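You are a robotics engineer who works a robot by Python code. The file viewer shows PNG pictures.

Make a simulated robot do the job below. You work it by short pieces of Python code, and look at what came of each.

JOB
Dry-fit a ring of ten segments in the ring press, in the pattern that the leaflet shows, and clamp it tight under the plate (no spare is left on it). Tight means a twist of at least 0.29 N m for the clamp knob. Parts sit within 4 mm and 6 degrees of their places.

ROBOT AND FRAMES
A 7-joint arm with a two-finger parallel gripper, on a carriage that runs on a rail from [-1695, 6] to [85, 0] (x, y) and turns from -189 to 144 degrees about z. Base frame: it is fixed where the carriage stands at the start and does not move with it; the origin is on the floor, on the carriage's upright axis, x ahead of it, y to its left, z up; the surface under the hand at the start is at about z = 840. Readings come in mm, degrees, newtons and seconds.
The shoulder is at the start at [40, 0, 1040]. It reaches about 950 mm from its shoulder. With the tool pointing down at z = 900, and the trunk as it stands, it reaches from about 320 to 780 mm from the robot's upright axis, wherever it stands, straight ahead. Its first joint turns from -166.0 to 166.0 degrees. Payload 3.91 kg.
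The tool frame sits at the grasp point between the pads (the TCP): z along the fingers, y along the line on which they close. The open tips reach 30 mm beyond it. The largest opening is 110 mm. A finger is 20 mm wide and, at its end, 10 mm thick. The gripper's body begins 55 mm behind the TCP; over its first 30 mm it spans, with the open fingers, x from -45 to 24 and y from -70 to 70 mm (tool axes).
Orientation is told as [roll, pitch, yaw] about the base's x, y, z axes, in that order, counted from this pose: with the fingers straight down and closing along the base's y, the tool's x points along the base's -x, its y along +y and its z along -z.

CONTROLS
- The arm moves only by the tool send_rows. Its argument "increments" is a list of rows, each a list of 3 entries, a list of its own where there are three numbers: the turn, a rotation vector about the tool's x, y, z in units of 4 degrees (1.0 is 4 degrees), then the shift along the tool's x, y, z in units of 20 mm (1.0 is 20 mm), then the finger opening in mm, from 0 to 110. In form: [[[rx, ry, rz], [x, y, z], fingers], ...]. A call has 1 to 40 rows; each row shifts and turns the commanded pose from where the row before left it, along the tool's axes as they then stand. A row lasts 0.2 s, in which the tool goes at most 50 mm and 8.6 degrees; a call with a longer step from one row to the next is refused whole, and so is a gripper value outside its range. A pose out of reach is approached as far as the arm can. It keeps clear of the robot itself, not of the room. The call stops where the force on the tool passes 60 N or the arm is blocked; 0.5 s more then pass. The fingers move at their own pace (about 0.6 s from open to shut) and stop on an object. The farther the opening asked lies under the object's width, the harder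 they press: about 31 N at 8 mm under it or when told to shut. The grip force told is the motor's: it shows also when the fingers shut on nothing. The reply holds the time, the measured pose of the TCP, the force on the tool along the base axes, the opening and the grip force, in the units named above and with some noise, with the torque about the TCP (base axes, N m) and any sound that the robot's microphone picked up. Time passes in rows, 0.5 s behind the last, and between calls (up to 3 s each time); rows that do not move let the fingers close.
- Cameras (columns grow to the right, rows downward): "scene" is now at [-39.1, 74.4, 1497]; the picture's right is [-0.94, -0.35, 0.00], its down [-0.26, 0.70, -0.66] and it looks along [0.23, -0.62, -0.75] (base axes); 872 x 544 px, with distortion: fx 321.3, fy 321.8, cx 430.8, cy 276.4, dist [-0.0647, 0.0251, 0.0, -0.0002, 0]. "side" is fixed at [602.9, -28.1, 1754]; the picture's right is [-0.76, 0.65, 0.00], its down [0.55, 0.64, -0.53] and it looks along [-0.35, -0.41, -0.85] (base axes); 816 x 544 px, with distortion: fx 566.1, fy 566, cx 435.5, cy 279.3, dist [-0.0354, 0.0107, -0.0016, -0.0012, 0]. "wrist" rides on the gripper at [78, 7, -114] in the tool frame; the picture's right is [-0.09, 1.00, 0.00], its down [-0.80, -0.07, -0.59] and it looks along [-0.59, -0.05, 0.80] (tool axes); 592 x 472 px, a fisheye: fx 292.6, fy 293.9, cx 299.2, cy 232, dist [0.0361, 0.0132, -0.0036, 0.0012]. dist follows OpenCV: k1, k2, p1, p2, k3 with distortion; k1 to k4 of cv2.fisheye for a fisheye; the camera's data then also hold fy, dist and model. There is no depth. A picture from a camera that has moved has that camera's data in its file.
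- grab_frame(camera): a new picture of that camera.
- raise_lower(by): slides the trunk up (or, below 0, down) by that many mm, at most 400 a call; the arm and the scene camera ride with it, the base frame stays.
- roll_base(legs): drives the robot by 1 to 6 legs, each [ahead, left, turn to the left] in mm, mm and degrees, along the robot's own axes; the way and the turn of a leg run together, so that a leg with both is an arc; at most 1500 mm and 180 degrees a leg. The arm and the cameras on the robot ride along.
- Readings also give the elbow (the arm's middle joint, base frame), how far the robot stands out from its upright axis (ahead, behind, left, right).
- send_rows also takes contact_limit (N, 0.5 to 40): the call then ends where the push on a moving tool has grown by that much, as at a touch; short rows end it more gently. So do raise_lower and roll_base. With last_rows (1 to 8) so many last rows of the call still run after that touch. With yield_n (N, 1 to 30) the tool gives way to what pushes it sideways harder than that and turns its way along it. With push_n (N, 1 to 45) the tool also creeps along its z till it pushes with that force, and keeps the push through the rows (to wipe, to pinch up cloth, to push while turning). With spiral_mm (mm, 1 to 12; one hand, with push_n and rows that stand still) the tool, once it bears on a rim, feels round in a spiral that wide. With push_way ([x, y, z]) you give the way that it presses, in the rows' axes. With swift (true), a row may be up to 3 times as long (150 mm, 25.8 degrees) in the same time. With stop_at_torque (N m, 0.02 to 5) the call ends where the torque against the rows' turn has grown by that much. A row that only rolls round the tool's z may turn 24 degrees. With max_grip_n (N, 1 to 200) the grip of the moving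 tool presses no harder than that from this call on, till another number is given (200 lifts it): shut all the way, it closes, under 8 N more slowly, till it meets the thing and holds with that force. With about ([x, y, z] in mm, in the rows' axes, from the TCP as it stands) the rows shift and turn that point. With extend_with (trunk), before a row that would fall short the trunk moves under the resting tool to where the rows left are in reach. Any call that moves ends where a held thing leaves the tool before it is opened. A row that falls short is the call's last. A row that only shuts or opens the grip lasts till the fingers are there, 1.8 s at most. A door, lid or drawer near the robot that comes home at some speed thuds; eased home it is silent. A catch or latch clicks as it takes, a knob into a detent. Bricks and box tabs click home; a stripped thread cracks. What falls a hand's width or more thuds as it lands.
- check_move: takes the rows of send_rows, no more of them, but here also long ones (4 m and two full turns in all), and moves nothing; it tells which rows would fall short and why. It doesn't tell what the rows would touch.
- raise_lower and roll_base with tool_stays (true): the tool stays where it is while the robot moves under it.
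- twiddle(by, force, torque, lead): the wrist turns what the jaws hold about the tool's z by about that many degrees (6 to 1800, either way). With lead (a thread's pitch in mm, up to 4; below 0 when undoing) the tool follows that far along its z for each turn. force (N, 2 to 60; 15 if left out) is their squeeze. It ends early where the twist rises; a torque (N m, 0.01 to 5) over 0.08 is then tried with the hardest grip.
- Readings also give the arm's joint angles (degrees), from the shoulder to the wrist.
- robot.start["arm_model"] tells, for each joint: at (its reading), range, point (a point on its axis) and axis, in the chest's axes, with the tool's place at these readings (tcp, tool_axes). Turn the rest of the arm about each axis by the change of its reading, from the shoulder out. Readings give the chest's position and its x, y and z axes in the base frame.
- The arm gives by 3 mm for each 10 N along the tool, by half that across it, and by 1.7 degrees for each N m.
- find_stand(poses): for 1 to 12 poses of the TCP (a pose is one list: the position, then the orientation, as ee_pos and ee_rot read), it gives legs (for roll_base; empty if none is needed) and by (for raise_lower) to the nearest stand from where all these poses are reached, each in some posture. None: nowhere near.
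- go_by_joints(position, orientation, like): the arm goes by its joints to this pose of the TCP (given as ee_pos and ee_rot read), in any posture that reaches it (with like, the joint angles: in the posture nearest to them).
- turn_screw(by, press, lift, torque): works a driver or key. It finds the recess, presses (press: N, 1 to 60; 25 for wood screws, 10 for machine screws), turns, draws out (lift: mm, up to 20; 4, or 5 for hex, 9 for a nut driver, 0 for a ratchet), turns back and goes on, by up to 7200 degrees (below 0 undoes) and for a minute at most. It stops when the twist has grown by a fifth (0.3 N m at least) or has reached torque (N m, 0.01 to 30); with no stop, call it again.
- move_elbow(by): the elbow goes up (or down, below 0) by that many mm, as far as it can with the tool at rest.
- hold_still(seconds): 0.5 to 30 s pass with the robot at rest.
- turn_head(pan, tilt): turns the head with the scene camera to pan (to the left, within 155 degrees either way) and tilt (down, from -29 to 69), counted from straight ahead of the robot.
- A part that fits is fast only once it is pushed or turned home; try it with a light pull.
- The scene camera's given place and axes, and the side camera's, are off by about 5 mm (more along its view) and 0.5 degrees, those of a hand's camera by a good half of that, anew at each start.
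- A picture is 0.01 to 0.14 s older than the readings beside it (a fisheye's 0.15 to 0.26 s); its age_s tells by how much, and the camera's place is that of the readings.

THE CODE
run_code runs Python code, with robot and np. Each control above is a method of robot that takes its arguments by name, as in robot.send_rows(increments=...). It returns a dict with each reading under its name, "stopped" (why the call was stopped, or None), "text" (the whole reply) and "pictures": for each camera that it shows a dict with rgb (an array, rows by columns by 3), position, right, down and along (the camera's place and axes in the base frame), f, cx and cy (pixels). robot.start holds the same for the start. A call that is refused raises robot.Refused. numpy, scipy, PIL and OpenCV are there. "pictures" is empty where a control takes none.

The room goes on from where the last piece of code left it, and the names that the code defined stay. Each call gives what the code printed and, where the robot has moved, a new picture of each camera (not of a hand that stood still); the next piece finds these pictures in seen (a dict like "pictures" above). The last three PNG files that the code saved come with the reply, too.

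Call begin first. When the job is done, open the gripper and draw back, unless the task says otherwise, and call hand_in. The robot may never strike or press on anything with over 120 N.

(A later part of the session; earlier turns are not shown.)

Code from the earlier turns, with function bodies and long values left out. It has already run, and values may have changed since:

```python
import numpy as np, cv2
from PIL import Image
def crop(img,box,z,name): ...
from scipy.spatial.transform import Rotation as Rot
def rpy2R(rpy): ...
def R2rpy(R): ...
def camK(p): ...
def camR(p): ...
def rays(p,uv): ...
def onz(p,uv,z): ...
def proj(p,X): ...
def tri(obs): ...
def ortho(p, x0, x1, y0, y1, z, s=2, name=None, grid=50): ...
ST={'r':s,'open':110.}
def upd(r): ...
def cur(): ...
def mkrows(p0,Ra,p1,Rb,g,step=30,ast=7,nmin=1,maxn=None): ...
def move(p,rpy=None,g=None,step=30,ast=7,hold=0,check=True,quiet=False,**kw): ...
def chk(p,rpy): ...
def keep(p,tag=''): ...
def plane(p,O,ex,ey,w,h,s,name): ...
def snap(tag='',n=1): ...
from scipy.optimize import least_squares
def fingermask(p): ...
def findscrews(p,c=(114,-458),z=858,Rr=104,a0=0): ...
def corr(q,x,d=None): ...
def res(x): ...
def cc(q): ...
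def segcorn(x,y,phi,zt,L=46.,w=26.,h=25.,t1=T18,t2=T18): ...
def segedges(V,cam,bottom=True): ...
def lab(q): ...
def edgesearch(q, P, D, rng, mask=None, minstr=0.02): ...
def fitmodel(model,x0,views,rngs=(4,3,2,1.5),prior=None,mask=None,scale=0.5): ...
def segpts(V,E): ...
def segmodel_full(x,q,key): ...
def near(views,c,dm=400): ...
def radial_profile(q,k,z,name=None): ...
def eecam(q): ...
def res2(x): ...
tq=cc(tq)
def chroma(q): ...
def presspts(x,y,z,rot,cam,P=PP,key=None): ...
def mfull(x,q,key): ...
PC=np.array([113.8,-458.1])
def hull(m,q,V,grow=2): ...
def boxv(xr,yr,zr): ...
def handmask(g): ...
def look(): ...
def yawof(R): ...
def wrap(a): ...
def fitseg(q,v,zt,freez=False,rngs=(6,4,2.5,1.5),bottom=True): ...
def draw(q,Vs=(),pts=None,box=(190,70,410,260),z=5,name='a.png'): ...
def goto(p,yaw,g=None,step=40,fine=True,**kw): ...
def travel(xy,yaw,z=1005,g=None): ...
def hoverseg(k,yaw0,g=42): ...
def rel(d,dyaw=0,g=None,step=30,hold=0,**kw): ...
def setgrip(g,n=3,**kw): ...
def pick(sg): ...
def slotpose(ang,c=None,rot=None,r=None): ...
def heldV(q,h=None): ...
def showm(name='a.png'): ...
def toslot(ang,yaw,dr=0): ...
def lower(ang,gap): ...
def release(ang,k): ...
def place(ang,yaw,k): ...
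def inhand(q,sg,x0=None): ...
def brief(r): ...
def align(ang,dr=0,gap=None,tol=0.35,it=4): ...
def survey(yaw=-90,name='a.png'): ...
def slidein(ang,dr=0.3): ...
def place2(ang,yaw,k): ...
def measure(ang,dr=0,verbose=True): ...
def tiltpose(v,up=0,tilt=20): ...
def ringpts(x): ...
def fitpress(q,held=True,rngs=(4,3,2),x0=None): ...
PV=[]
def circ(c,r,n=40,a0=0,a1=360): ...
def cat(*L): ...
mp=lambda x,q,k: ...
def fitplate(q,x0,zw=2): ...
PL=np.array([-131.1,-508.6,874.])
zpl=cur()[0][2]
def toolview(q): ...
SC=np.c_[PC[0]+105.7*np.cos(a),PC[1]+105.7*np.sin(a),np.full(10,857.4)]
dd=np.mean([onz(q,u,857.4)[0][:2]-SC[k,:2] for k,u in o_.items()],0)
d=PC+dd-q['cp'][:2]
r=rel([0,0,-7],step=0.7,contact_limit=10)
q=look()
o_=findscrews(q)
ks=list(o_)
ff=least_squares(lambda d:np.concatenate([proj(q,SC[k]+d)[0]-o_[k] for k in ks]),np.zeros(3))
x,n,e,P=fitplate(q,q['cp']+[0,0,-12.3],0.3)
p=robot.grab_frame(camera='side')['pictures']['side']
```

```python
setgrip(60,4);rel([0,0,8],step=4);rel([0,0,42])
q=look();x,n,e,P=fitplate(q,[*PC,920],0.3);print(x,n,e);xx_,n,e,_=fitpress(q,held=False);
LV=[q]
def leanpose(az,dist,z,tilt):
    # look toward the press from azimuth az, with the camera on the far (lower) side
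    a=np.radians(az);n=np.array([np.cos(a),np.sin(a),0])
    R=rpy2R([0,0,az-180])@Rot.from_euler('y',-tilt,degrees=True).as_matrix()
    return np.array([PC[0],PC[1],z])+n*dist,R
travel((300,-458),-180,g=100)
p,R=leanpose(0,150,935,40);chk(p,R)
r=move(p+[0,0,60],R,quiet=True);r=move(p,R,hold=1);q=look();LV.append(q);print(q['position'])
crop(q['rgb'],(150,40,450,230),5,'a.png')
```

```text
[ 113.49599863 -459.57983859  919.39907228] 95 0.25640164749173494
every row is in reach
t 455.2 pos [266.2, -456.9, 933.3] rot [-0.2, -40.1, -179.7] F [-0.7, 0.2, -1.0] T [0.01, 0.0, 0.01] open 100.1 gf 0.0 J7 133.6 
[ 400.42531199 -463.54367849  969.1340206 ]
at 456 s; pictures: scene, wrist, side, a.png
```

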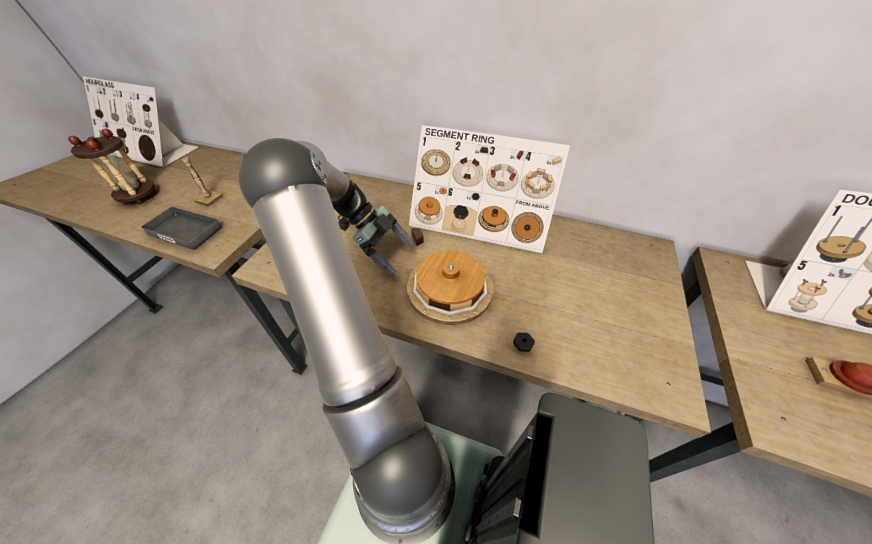

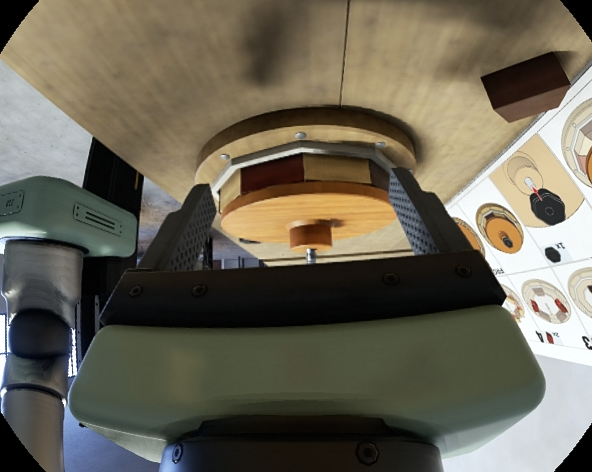

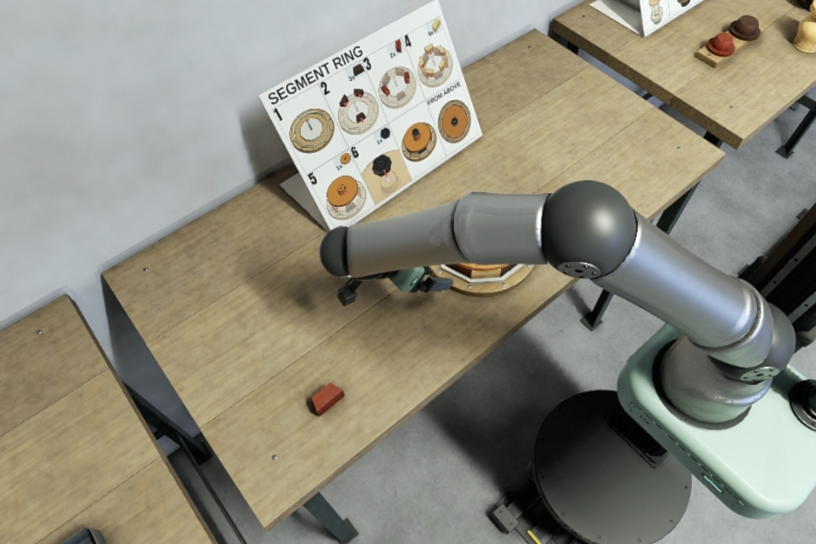

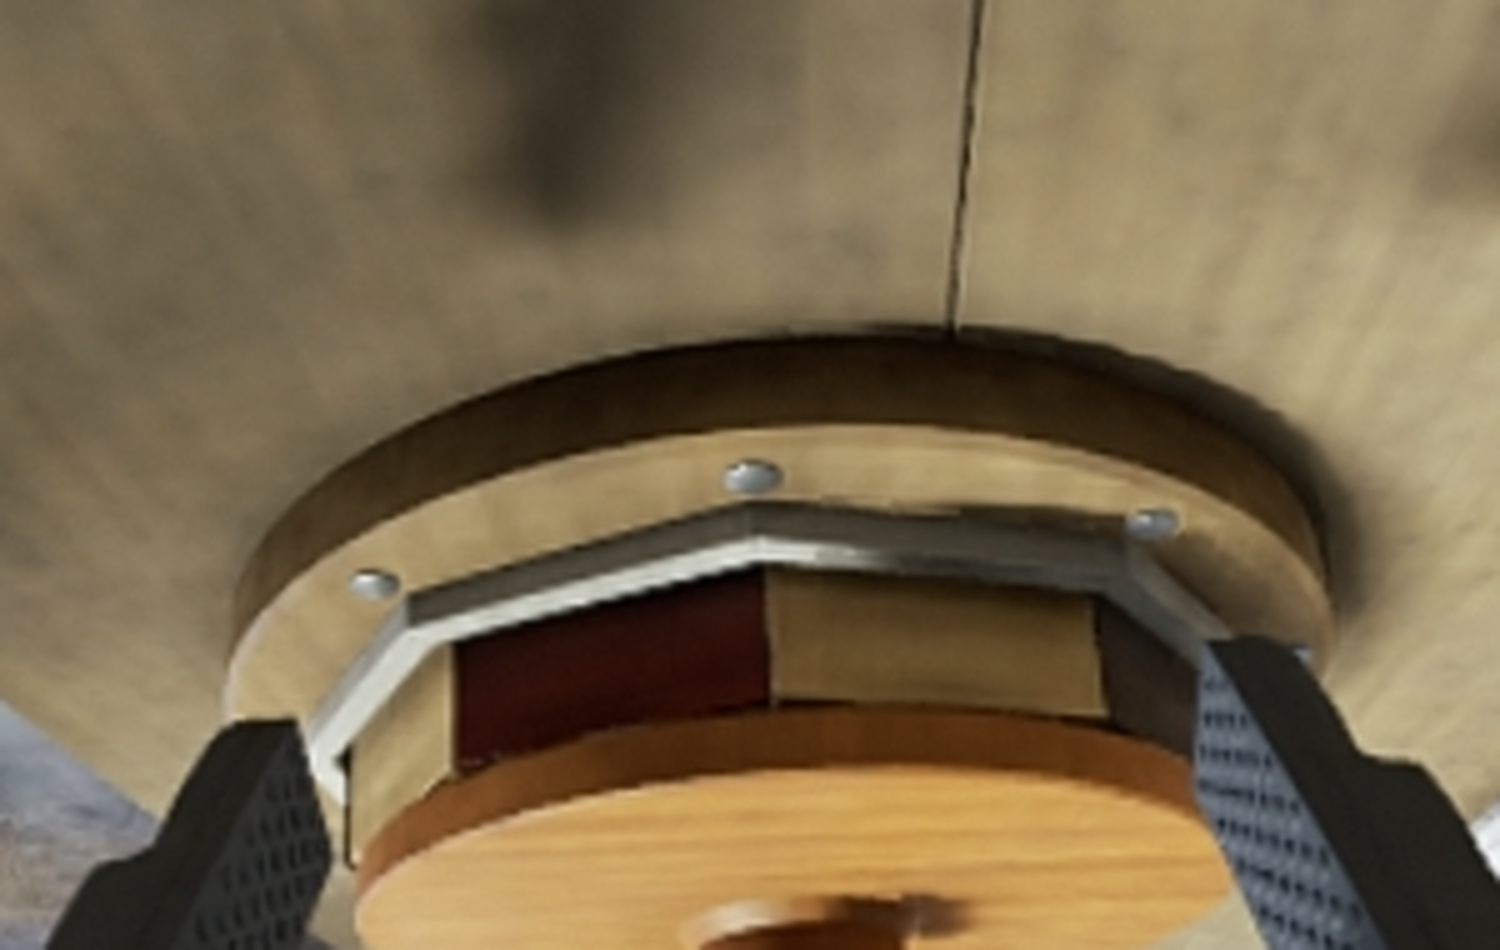

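```python
def unwrap(q,c,Rr,a0,a1,z0,z1,s=10):
    A=np.radians(np.linspace(a0,a1,1400));Z=np.arange(z1,z0,-1/s);AA,ZZ=np.meshgrid(A,Z)
    X=np.c_[c[0]+Rr*np.cos(AA.ravel()),c[1]+Rr*np.sin(AA.ravel()),ZZ.ravel()];uv=proj(q,X).astype(np.float32)
    im=cv2.remap(q['rgb'],uv[:,0].reshape(AA.shape),uv[:,1].reshape(AA.shape),cv2.INTER_CUBIC);im=(255*(im/255.)**0.7).astype(np.uint8)
    for z in range(int(z0),int(z1),2):
        y=int((z1-z)*s)
        for x0 in(0,690): cv2.line(im,(x0,y),(x0+12,y),(0,255,255),1);cv2.putText(im,str(z),(x0+14,y+4),0,0.4,(0,255,255),1)
    return im
o_=findscrews(q,Rr=105.7);ks=list(o_);print(ks,[np.round(onz(q,o_[k],858.5)[0]-SC[k],1) for k in ks])
Image.fromarray(np.vstack([unwrap(q,PC,88,-55,55,860,900),unwrap(q,PC,113,-55,55,834,864)])).save('a.png')
Image.fromarray(unwrap(ST_q:=PV[0],PL,88,-55,55,832,856)).save('b.png')
```

```text
[0, 1, 9] [array([2.8, 0.9, 1.1]), array([3.1, 0.4, 1.1]), array([3.3, 1.4, 1.1])]
at 456 s; pictures: a.png, b.png
```

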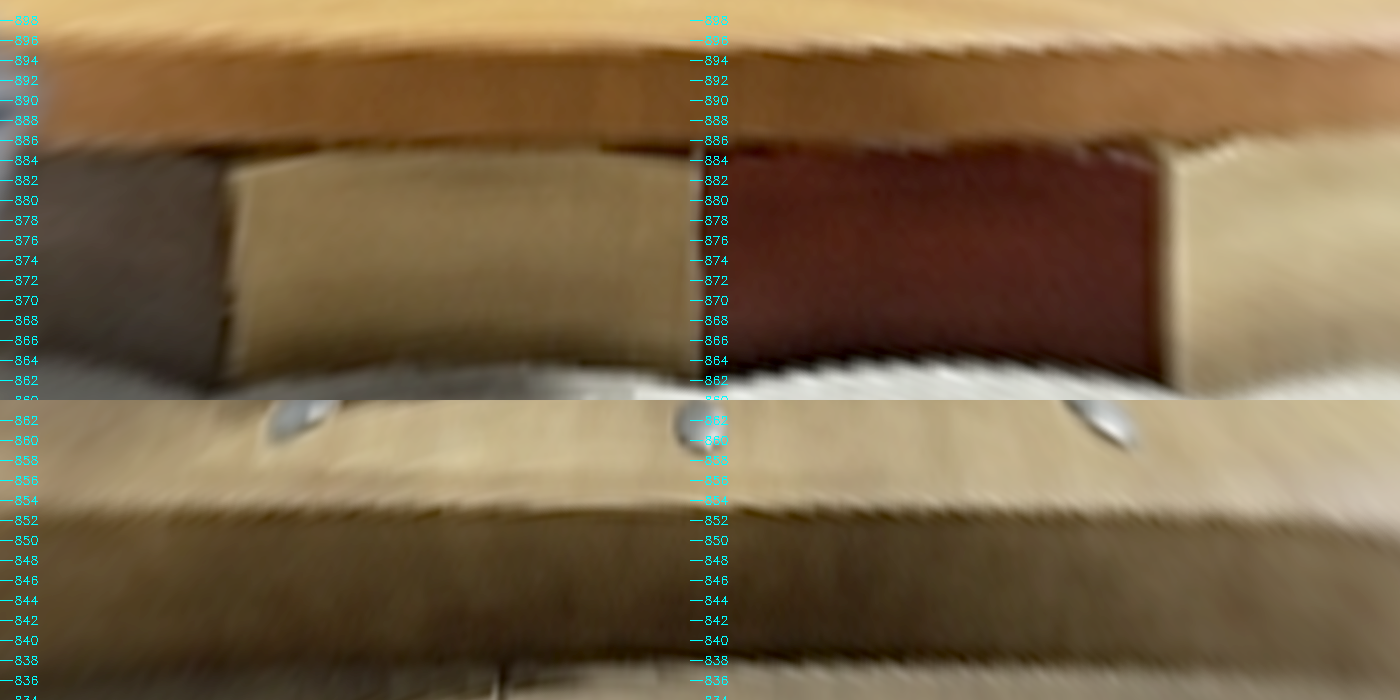

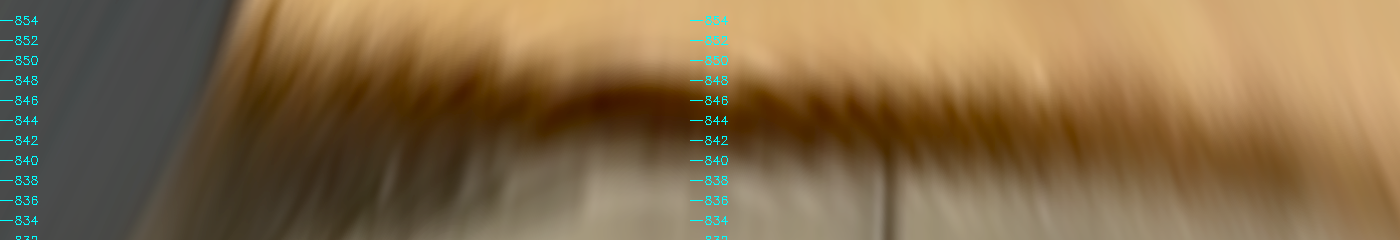

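```python
t,R=cur();move(t+[0,0,75],R,quiet=True);move([300,-458,1030],[0,0,-180],quiet=True);ST['yaw']=-180
travel((-60,-458),0,z=1030)
p,R=leanpose(180,150,935,40);chk(p,R)
r=move(p+[0,0,70],R,quiet=True);r=move(p,R,hold=1);q=look();LV.append(q)
crop(q['rgb'],(150,40,450,230),5,'a.png')
o_=findscrews(q,Rr=105.7);ks=list(o_);print(ks,[np.round(onz(q,o_[k],858.5)[0]-SC[k],1) for k in ks])
Image.fromarray(np.vstack([unwrap(q,PC,88,125,235,860,900),unwrap(q,PC,113,125,235,834,864)])).save('b.png')
```

```text
every row is in reach
t 467.2 pos [-35.0, -458.2, 933.3] rot [0.4, -40.4, -0.3] F [-0.1, -0.2, 0.2] T [-0.01, -0.01, -0.02] open 100.1 gf 0.1 J7 -134.0 
[4, 5, 6] [array([-3.2, -2.2,  1.1]), array([-2.6, -0.5,  1.1]), array([-2.9,  0.6,  1.1])]
at 468 s; pictures: scene, wrist, side, a.png, b.png
```

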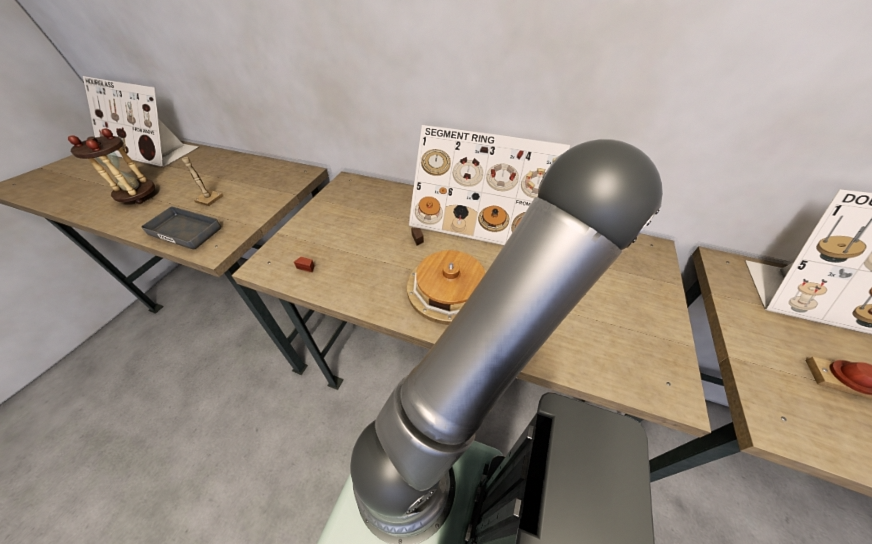

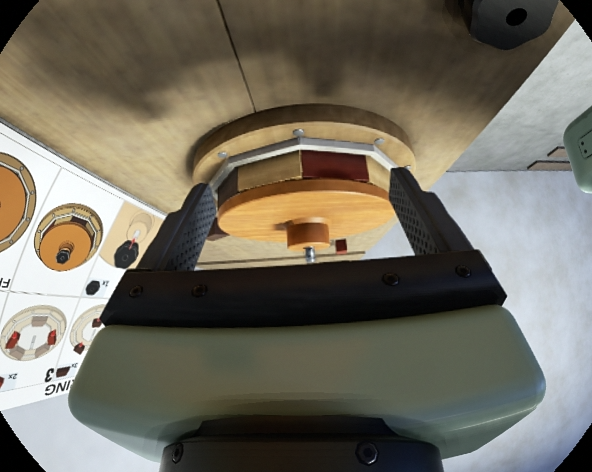

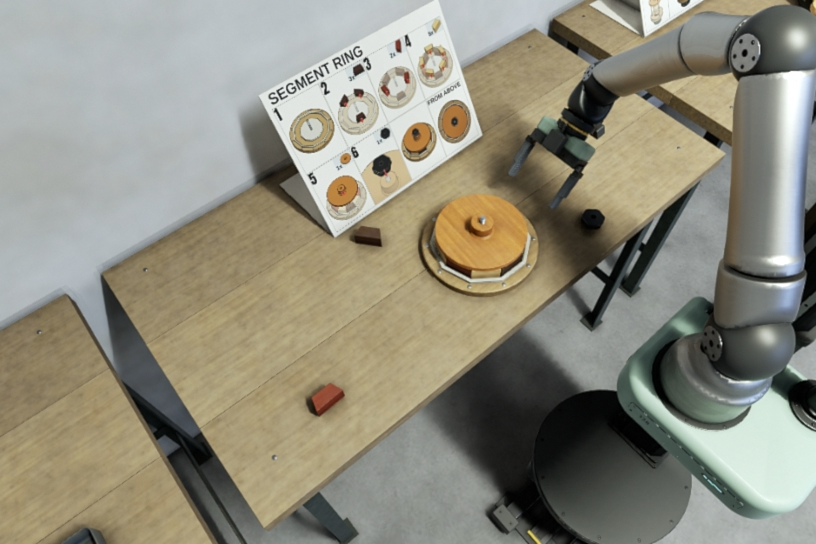

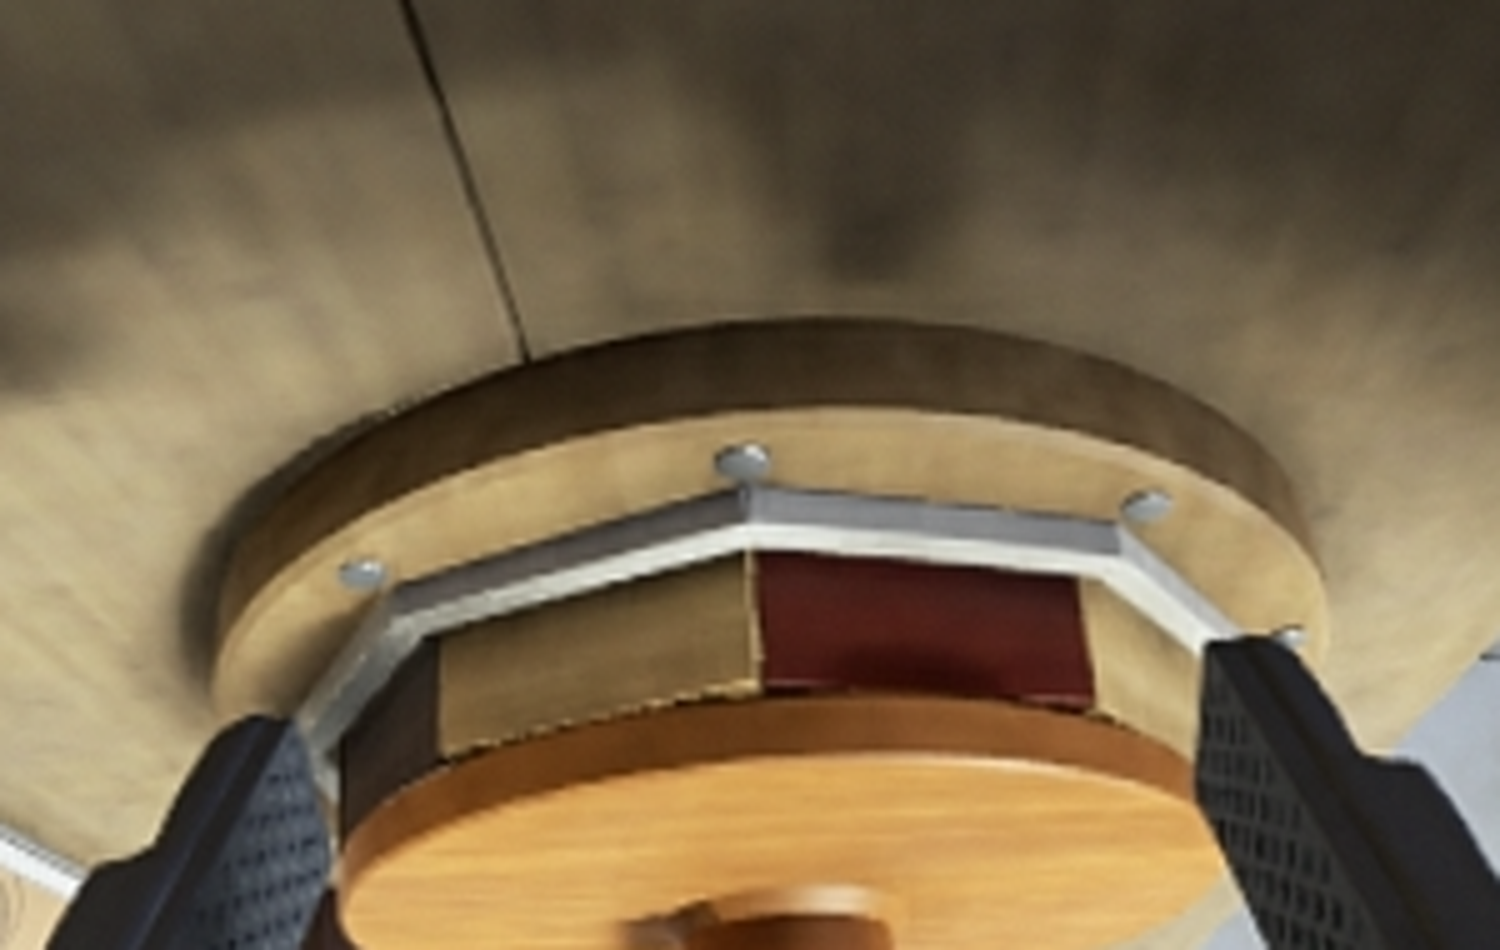

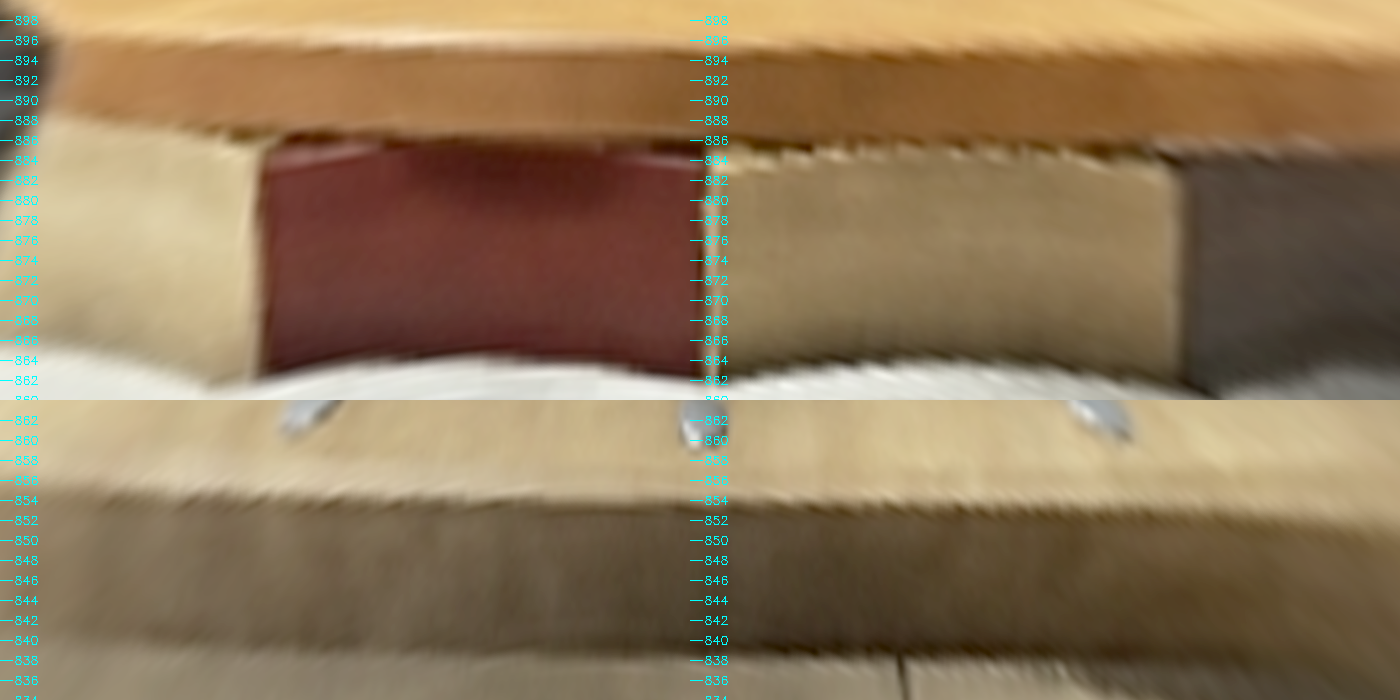

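```python
t,R=cur();move(t+[0,0,75],R,quiet=True);move([-60,-458,1020],[0,0,0],quiet=True);ST['yaw']=0
KN=np.array([-98.1,-352.9,863.4])
def lobes(c,th,r0,r1,n=60):
    a=np.radians(np.linspace(0,360,n,endpoint=False));f=lambda a:np.c_[(r0+r1*np.cos(6*(a-np.radians(th))))*np.cos(a),(r0+r1*np.cos(6*(a-np.radians(th))))*np.sin(a),0*a]
    D=f(a+1e-3)-f(a);return np.array(c)+f(a),D/np.linalg.norm(D,axis=1,keepdims=True)
travel(KN[:2],-103,g=62);goto([KN[0],KN[1],915],-103,g=62)
q=look()
mk=lambda x,q,k:cat(circ(x[:3],x[6],30),lobes(x[:3],x[3],x[4],x[5]))
x0=np.r_[KN,17,21,1.3,5.2]
xk,n,e=fitmodel(mk,x0,[q],rngs=(4,3,2),prior=lambda x:(x-x0)*[.01,.01,2,.01,.1,.1,.1]);print(xk,n,e,q['cp'],yawof(q['cR']))
draw(q,pts=mk(xk,q,0)[0],box=(230,100,370,240),z=7);
```

```text
[ -99.544384   -352.8162878   863.4000852    17.7731008    21.27214762
    1.26407568    5.12657965] 86 0.2136858847570921 [ -99.95953925 -353.60960708  914.95633121] -103.13033741729335
at 475 s; pictures: scene, wrist, side, a.png
```

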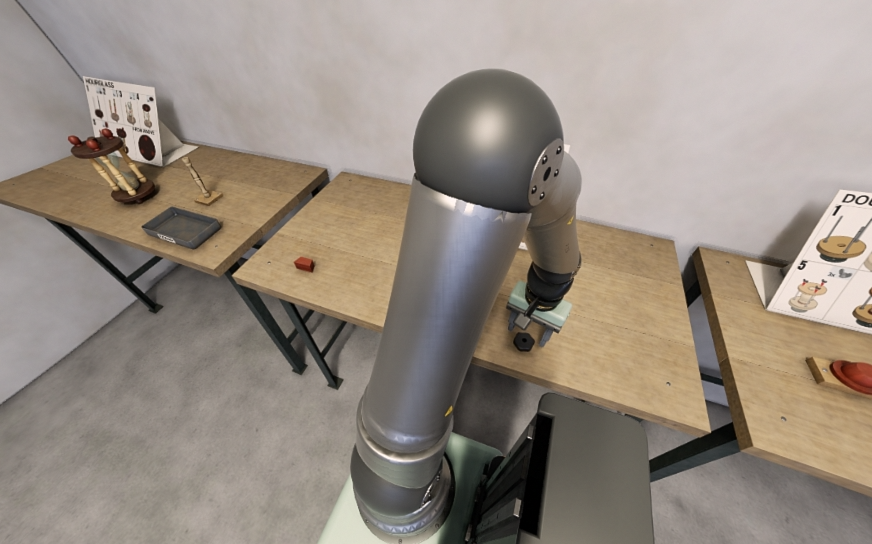

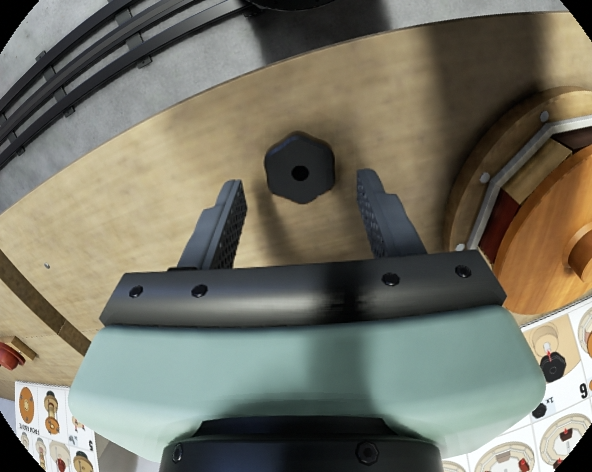

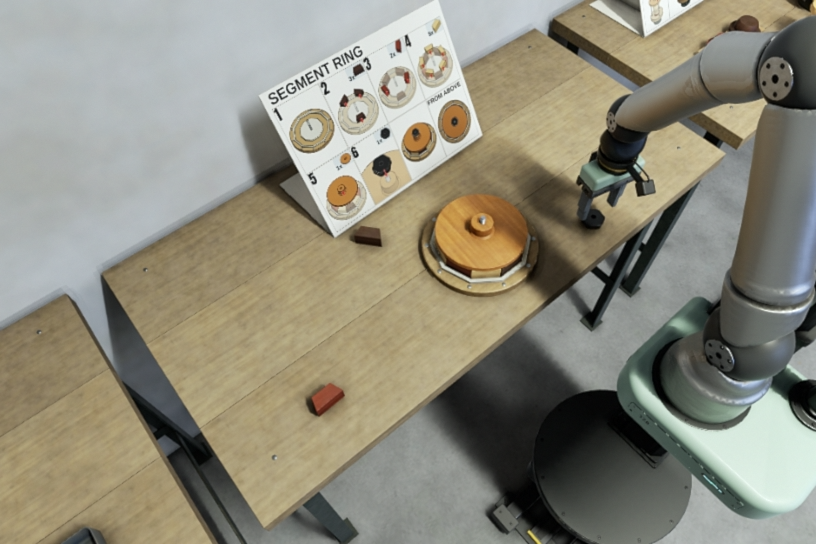

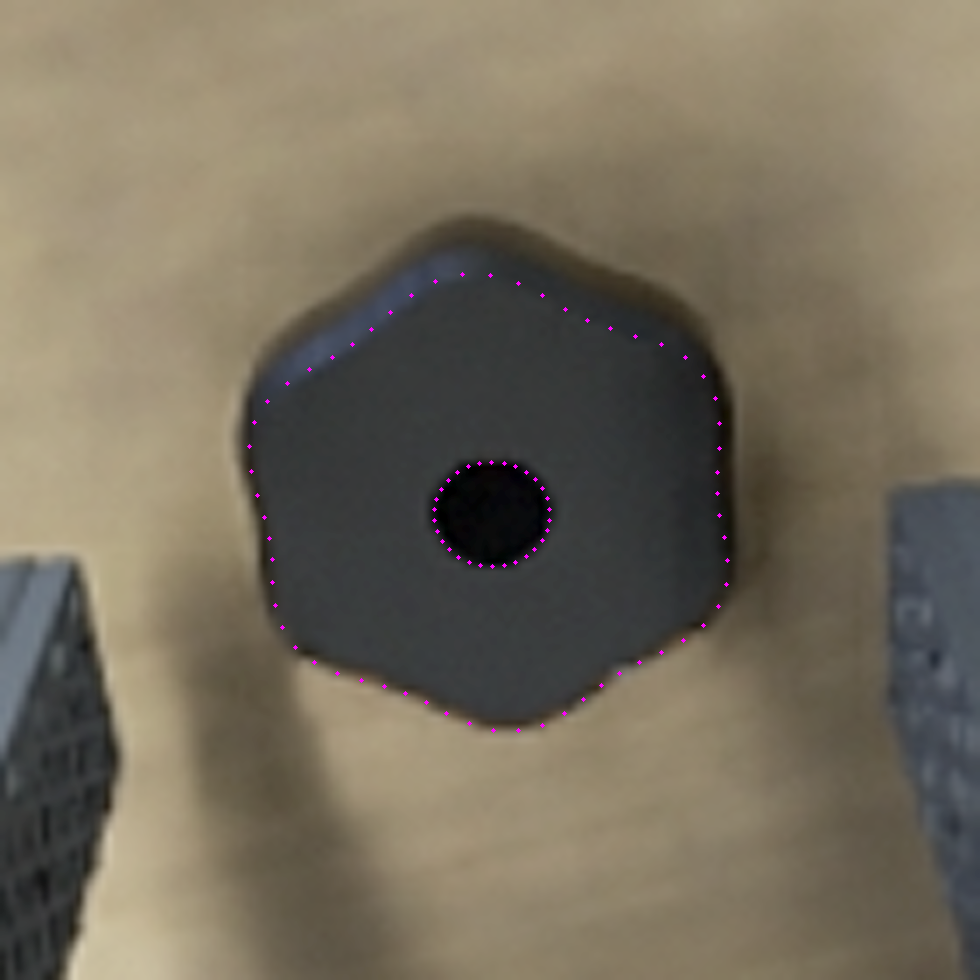

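```python
def fitknob(q,c,th,zw=1):
    x0=np.r_[c,th];md=lambda x,q,k:cat(circ(x[:3],5.13,40),lobes(x[:3],x[3],21.2,1.26,48))
    x,n,e=fitmodel(md,x0,[q],rngs=(4,3,2),prior=lambda x:(x-x0)*[.01,.01,zw,.01]);return x,n,e,md(x,q,0)[0]
d=xk[:2]-q['cp'][:2];rel([*d,-15],0.8)
r=rel([0,0,-22.5],step=4,contact_limit=5);assert not r['stopped']
q=look();x,n,e,P=fitknob(q,xk[:3],xk[3]);d=x[:2]-q['cp'][:2];print(x,n,e,q['cp'],d)
if np.linalg.norm(d)>0.5:
    rel([*d,0]);q=look();x,n,e,P=fitknob(q,xk[:3],xk[3]);d=x[:2]-q['cp'][:2];print(x,n,e,q['cp'],d)
r=setgrip(0,6,max_grip_n=25);brief(r);zk=cur()[0][2]
rel([0,0,6],step=3);rel([0,0,40],step=10);q=look();brief(ST['r'])
o=toolview(q);hk,n,e,P=fitknob(o,[0,0,863.4-zk],0,0.5);print('in hand',hk,n,e,zk)
draw(o,pts=P,box=(230,130,370,265),z=7);
```

```text
[ -97.69520289 -353.29357003  862.94544806   17.3452245 ] 84 0.19278872967606125 [ -96.71760817 -353.17932112  878.57050545] [-0.97759471 -0.11424892]
[ -97.82025758 -352.84395795  863.46620872   17.36257349] 87 0.25947396622577273 [ -97.81105618 -352.91678678  879.51868962] [-0.0092014   0.07282883]
t 481.0 pos [-98.7, -353.9, 879.0] rot [-0.3, -0.3, -102.0] F [-0.02, -0.09, -0.03] T [0.03, -0.01, -0.02] open 46.2 gf 24.0 J7 -14.7 
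t 483.5 pos [-100.7, -352.4, 924.6] rot [-0.3, -0.3, -102.0] F [0.01, -0.05, -0.07] T [0.01, 0.0, -0.02] open 46.2 gf 24.4 J7 -13.2 
in hand [ -0.05201741  -0.0499257  -16.22057379  -0.43365229] 79 0.2694489795397892 879.0
at 484 s; pictures: scene, wrist, side, a.png
```

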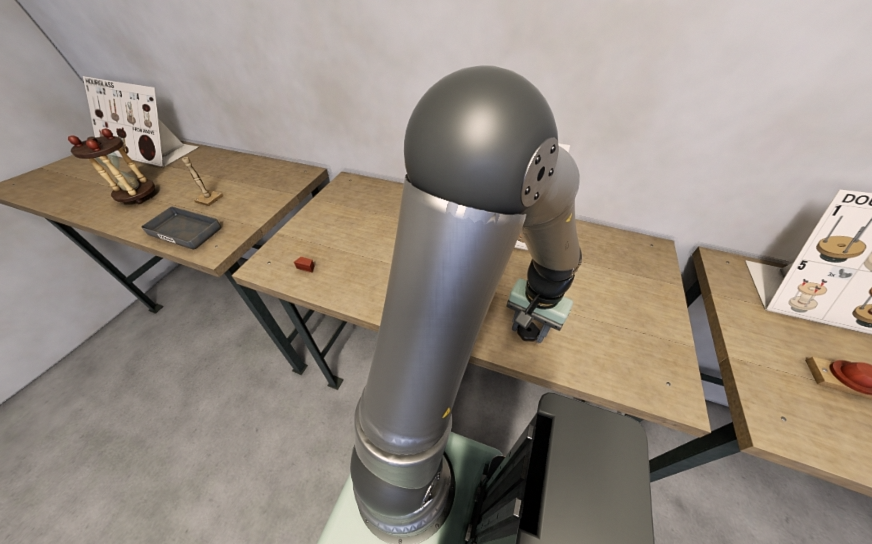

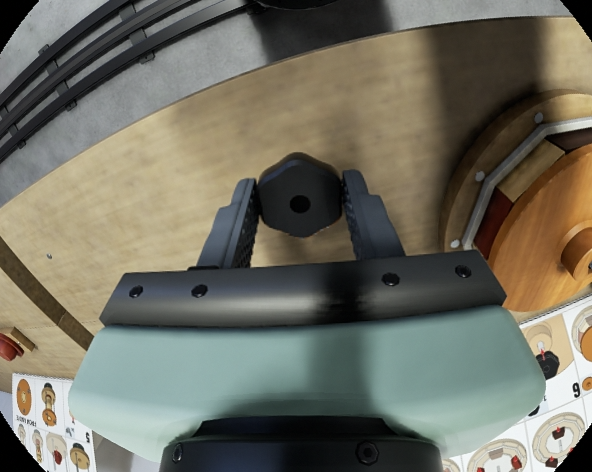

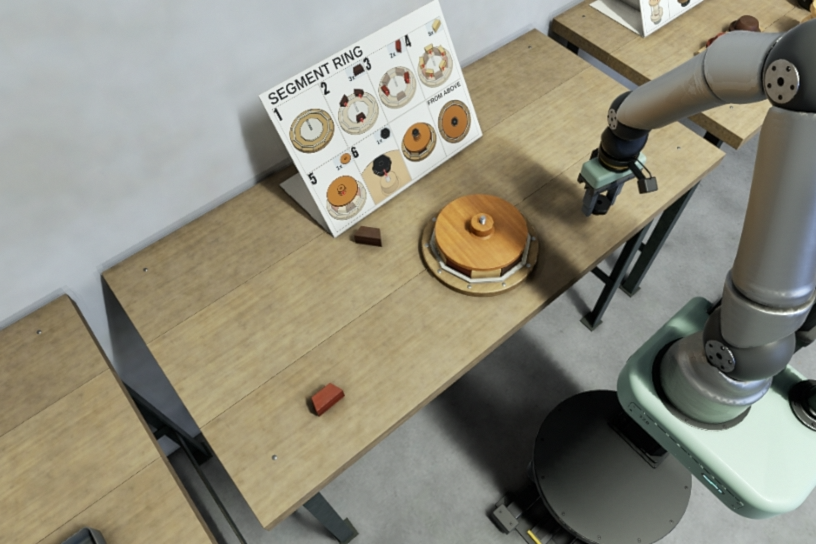

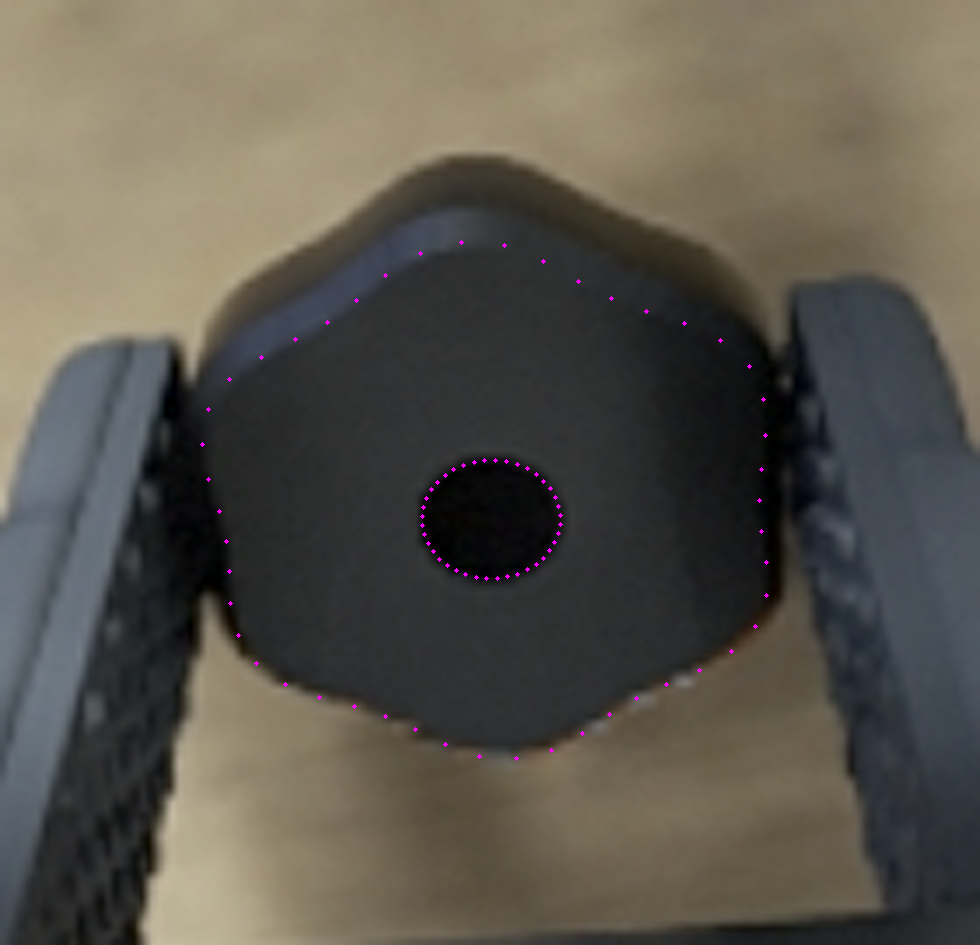

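```python
travel(PC,0,z=1010);goto([PC[0]+30,PC[1],1000],0)
def lookk():
    q=look();hull(q['mask'],tq,np.vstack([circ([0,0,14],25,12)[0],circ([0,0,39.5],25,12)[0]]),2);return q
q=lookk()
hull(m_:=q['mask'].copy(),q,boxv((PC[0]-5,PC[0]+5),(PC[1]-5,PC[1]+5),(920,934)),2)
q2=dict(q);q2['mask']=m_
xpl,n,e,P=fitplate(q2,[*PC,920],0.3);print('plate',xpl,n,e)
x0=np.r_[PC,xpl[2]+13.3,4.5]
mr=lambda x,q,k:cat(circ(x[:3],x[3],30))
xr,n,e=fitmodel(mr,x0,[q],rngs=(3,2),prior=lambda x:(x-x0)*[.01,.01,3,.3]);print('rod',xr,n,e)
o_=findscrews(q,Rr=105.7);print({k:np.round(onz(q,u,857.4)[0][:2]-SC[k,:2],1) for k,u in o_.items()})
draw(q,pts=np.vstack([P,mr(xr,q,0)[0]]),box=(240,70,360,190),z=8);
```

```text
plate [ 113.99851044 -459.14773519  919.00248686] 63 0.258495928613228
rod [ 113.87967759 -458.25566084  932.30265427    5.18040698] 30 0.19234978959899526
{3: array([ 0.4, -1. ]), 6: array([0.3, 0.1]), 7: array([ 0.1, -0.2])}
at 490 s; pictures: scene, wrist, side, a.png
```

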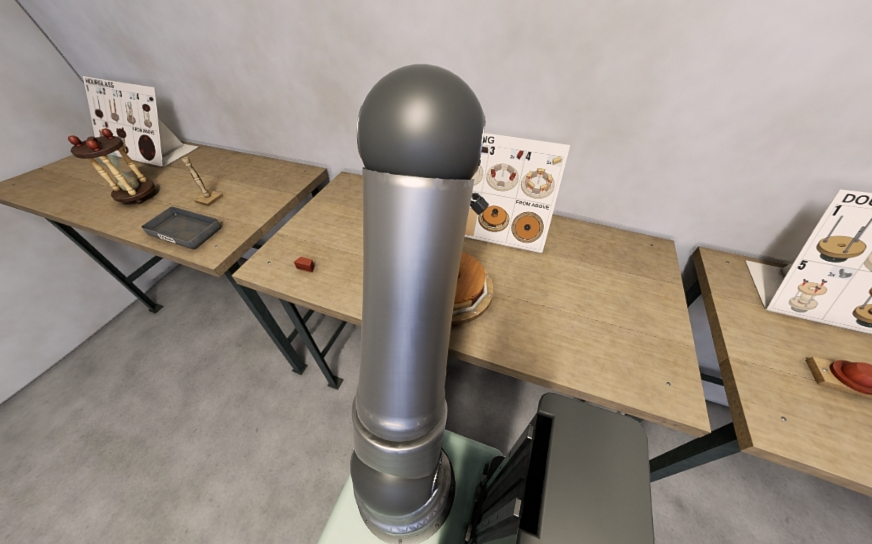

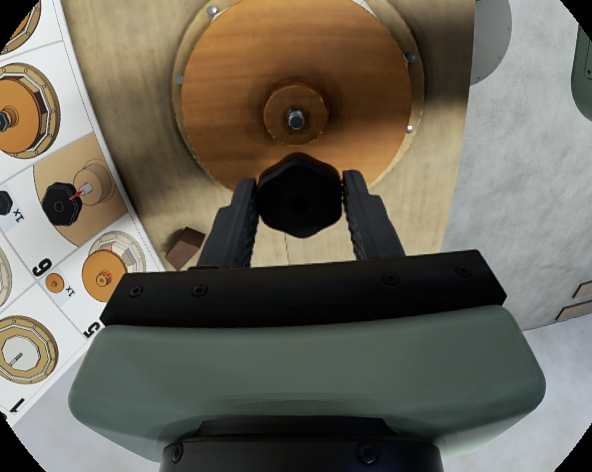

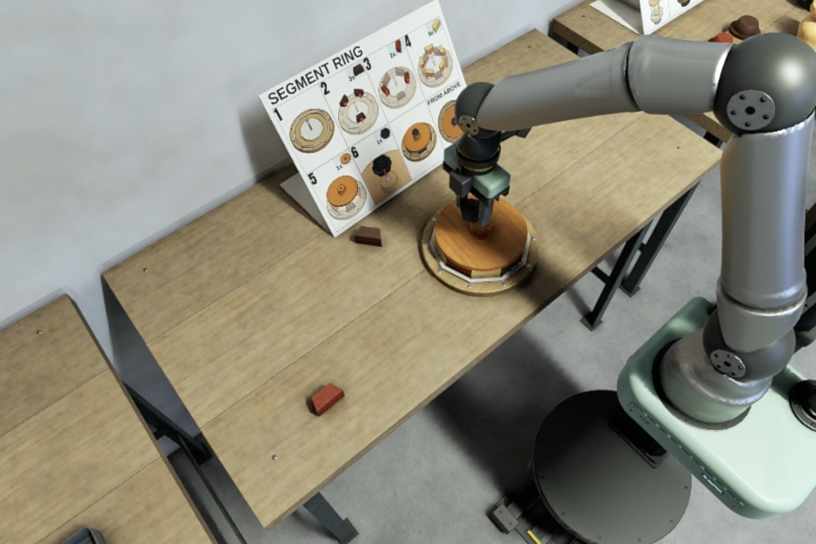

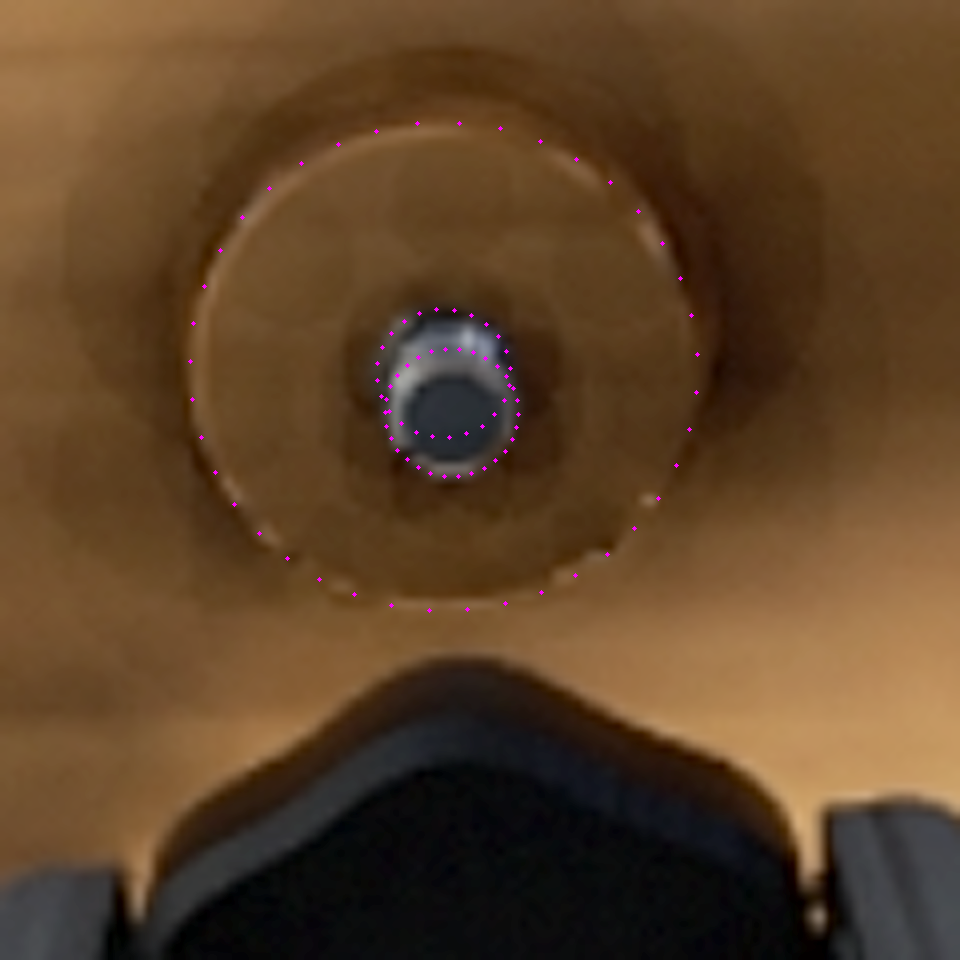

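```python
ROFF=np.array([-0.1,0.7])
def kerr():
    q=lookk();x0=np.r_[PC,919.3]
    md=lambda x,q,k:cat(circ(x,21.1,40),circ(x-[0,0,24.8],88,120))
    x,n,e=fitmodel(md,x0,[q],rngs=(4,3,2,1.5),prior=lambda x:(x-x0)*[.01,.01,1.0])
    b=q['cp']+q['cR']@np.array([0,0,39.5]);d=x[:2]+ROFF-b[:2]
    o_=findscrews(q,Rr=105.7);ds=np.mean([onz(q,u,857.4)[0][:2]-SC[k,:2] for k,u in o_.items()],0)+PC-b[:2] if o_ else None
    print('plate',np.round(x,2),n,round(e,2),'err',np.round(d,2),'by screws',None if ds is None else np.round(ds,2),'knob bottom over hub',round(b[2]-x[2],1),ST['r']['ee_pos'],ST['r']['ee_rot'],ST['r']['mean force'])
    ST['P']=md(x,q,0)[0];return d,b[2]-x[2]
goto([PC[0],PC[1],978],0)
for i in range(3):
    d,h=kerr()
    if np.linalg.norm(d)<0.35: break
    rel([*d,0])
r=rel([0,0,-(h-13.3)-6],step=0.7,contact_limit=3);brief(r)
d,h=kerr();draw(ST['q'],pts=ST['P'],box=(130,0,470,280),z=4);
```

```text
plate [ 112.56 -459.32  921.  ] 99 0.18 err [ 0.58 -0.25] by screws [ 0.49 -0.1 ] knob bottom over hub 17.5 [112.9, -458.6, 977.4] [0.4, 0.5, 0.0] [0.13, 0.33, -0.72]
plate [ 114.08 -459.83  920.42] 101 0.16 err [-0.44 -0.65] by screws [-0.5  -0.72] knob bottom over hub 17.4 [113.8, -459.9, 977.0] [0.4, 0.5, 0.0] [-0.27, -0.01, -0.5]
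plate [ 112.59 -459.14  919.81] 99 0.16 err [-0.76  0.5 ] by screws [-0.93  0.68] knob bottom over hub 17.3 [115.2, -459.8, 977.9] [0.4, 0.5, 0.0] [0.19, -0.2, -0.72]
t 496.8 pos [113.2, -459.1, 967.3] rot [0.4, 0.4, 0.0] F [-0.3, 0.3, -0.4] T [0.01, 0.01, 0.01] open 46.2 gf 24.2 J7 -76.1 
plate [ 115.11 -459.42  920.27] 84 0.16 err [-0.16  0.08] by screws [-0.24  0.26] knob bottom over hub 7.6 [113.2, -459.1, 967.3] [0.4, 0.4, 0.0] [0.15, 0.15, -0.47]
at 497 s; pictures: scene, wrist, side, a.png
```

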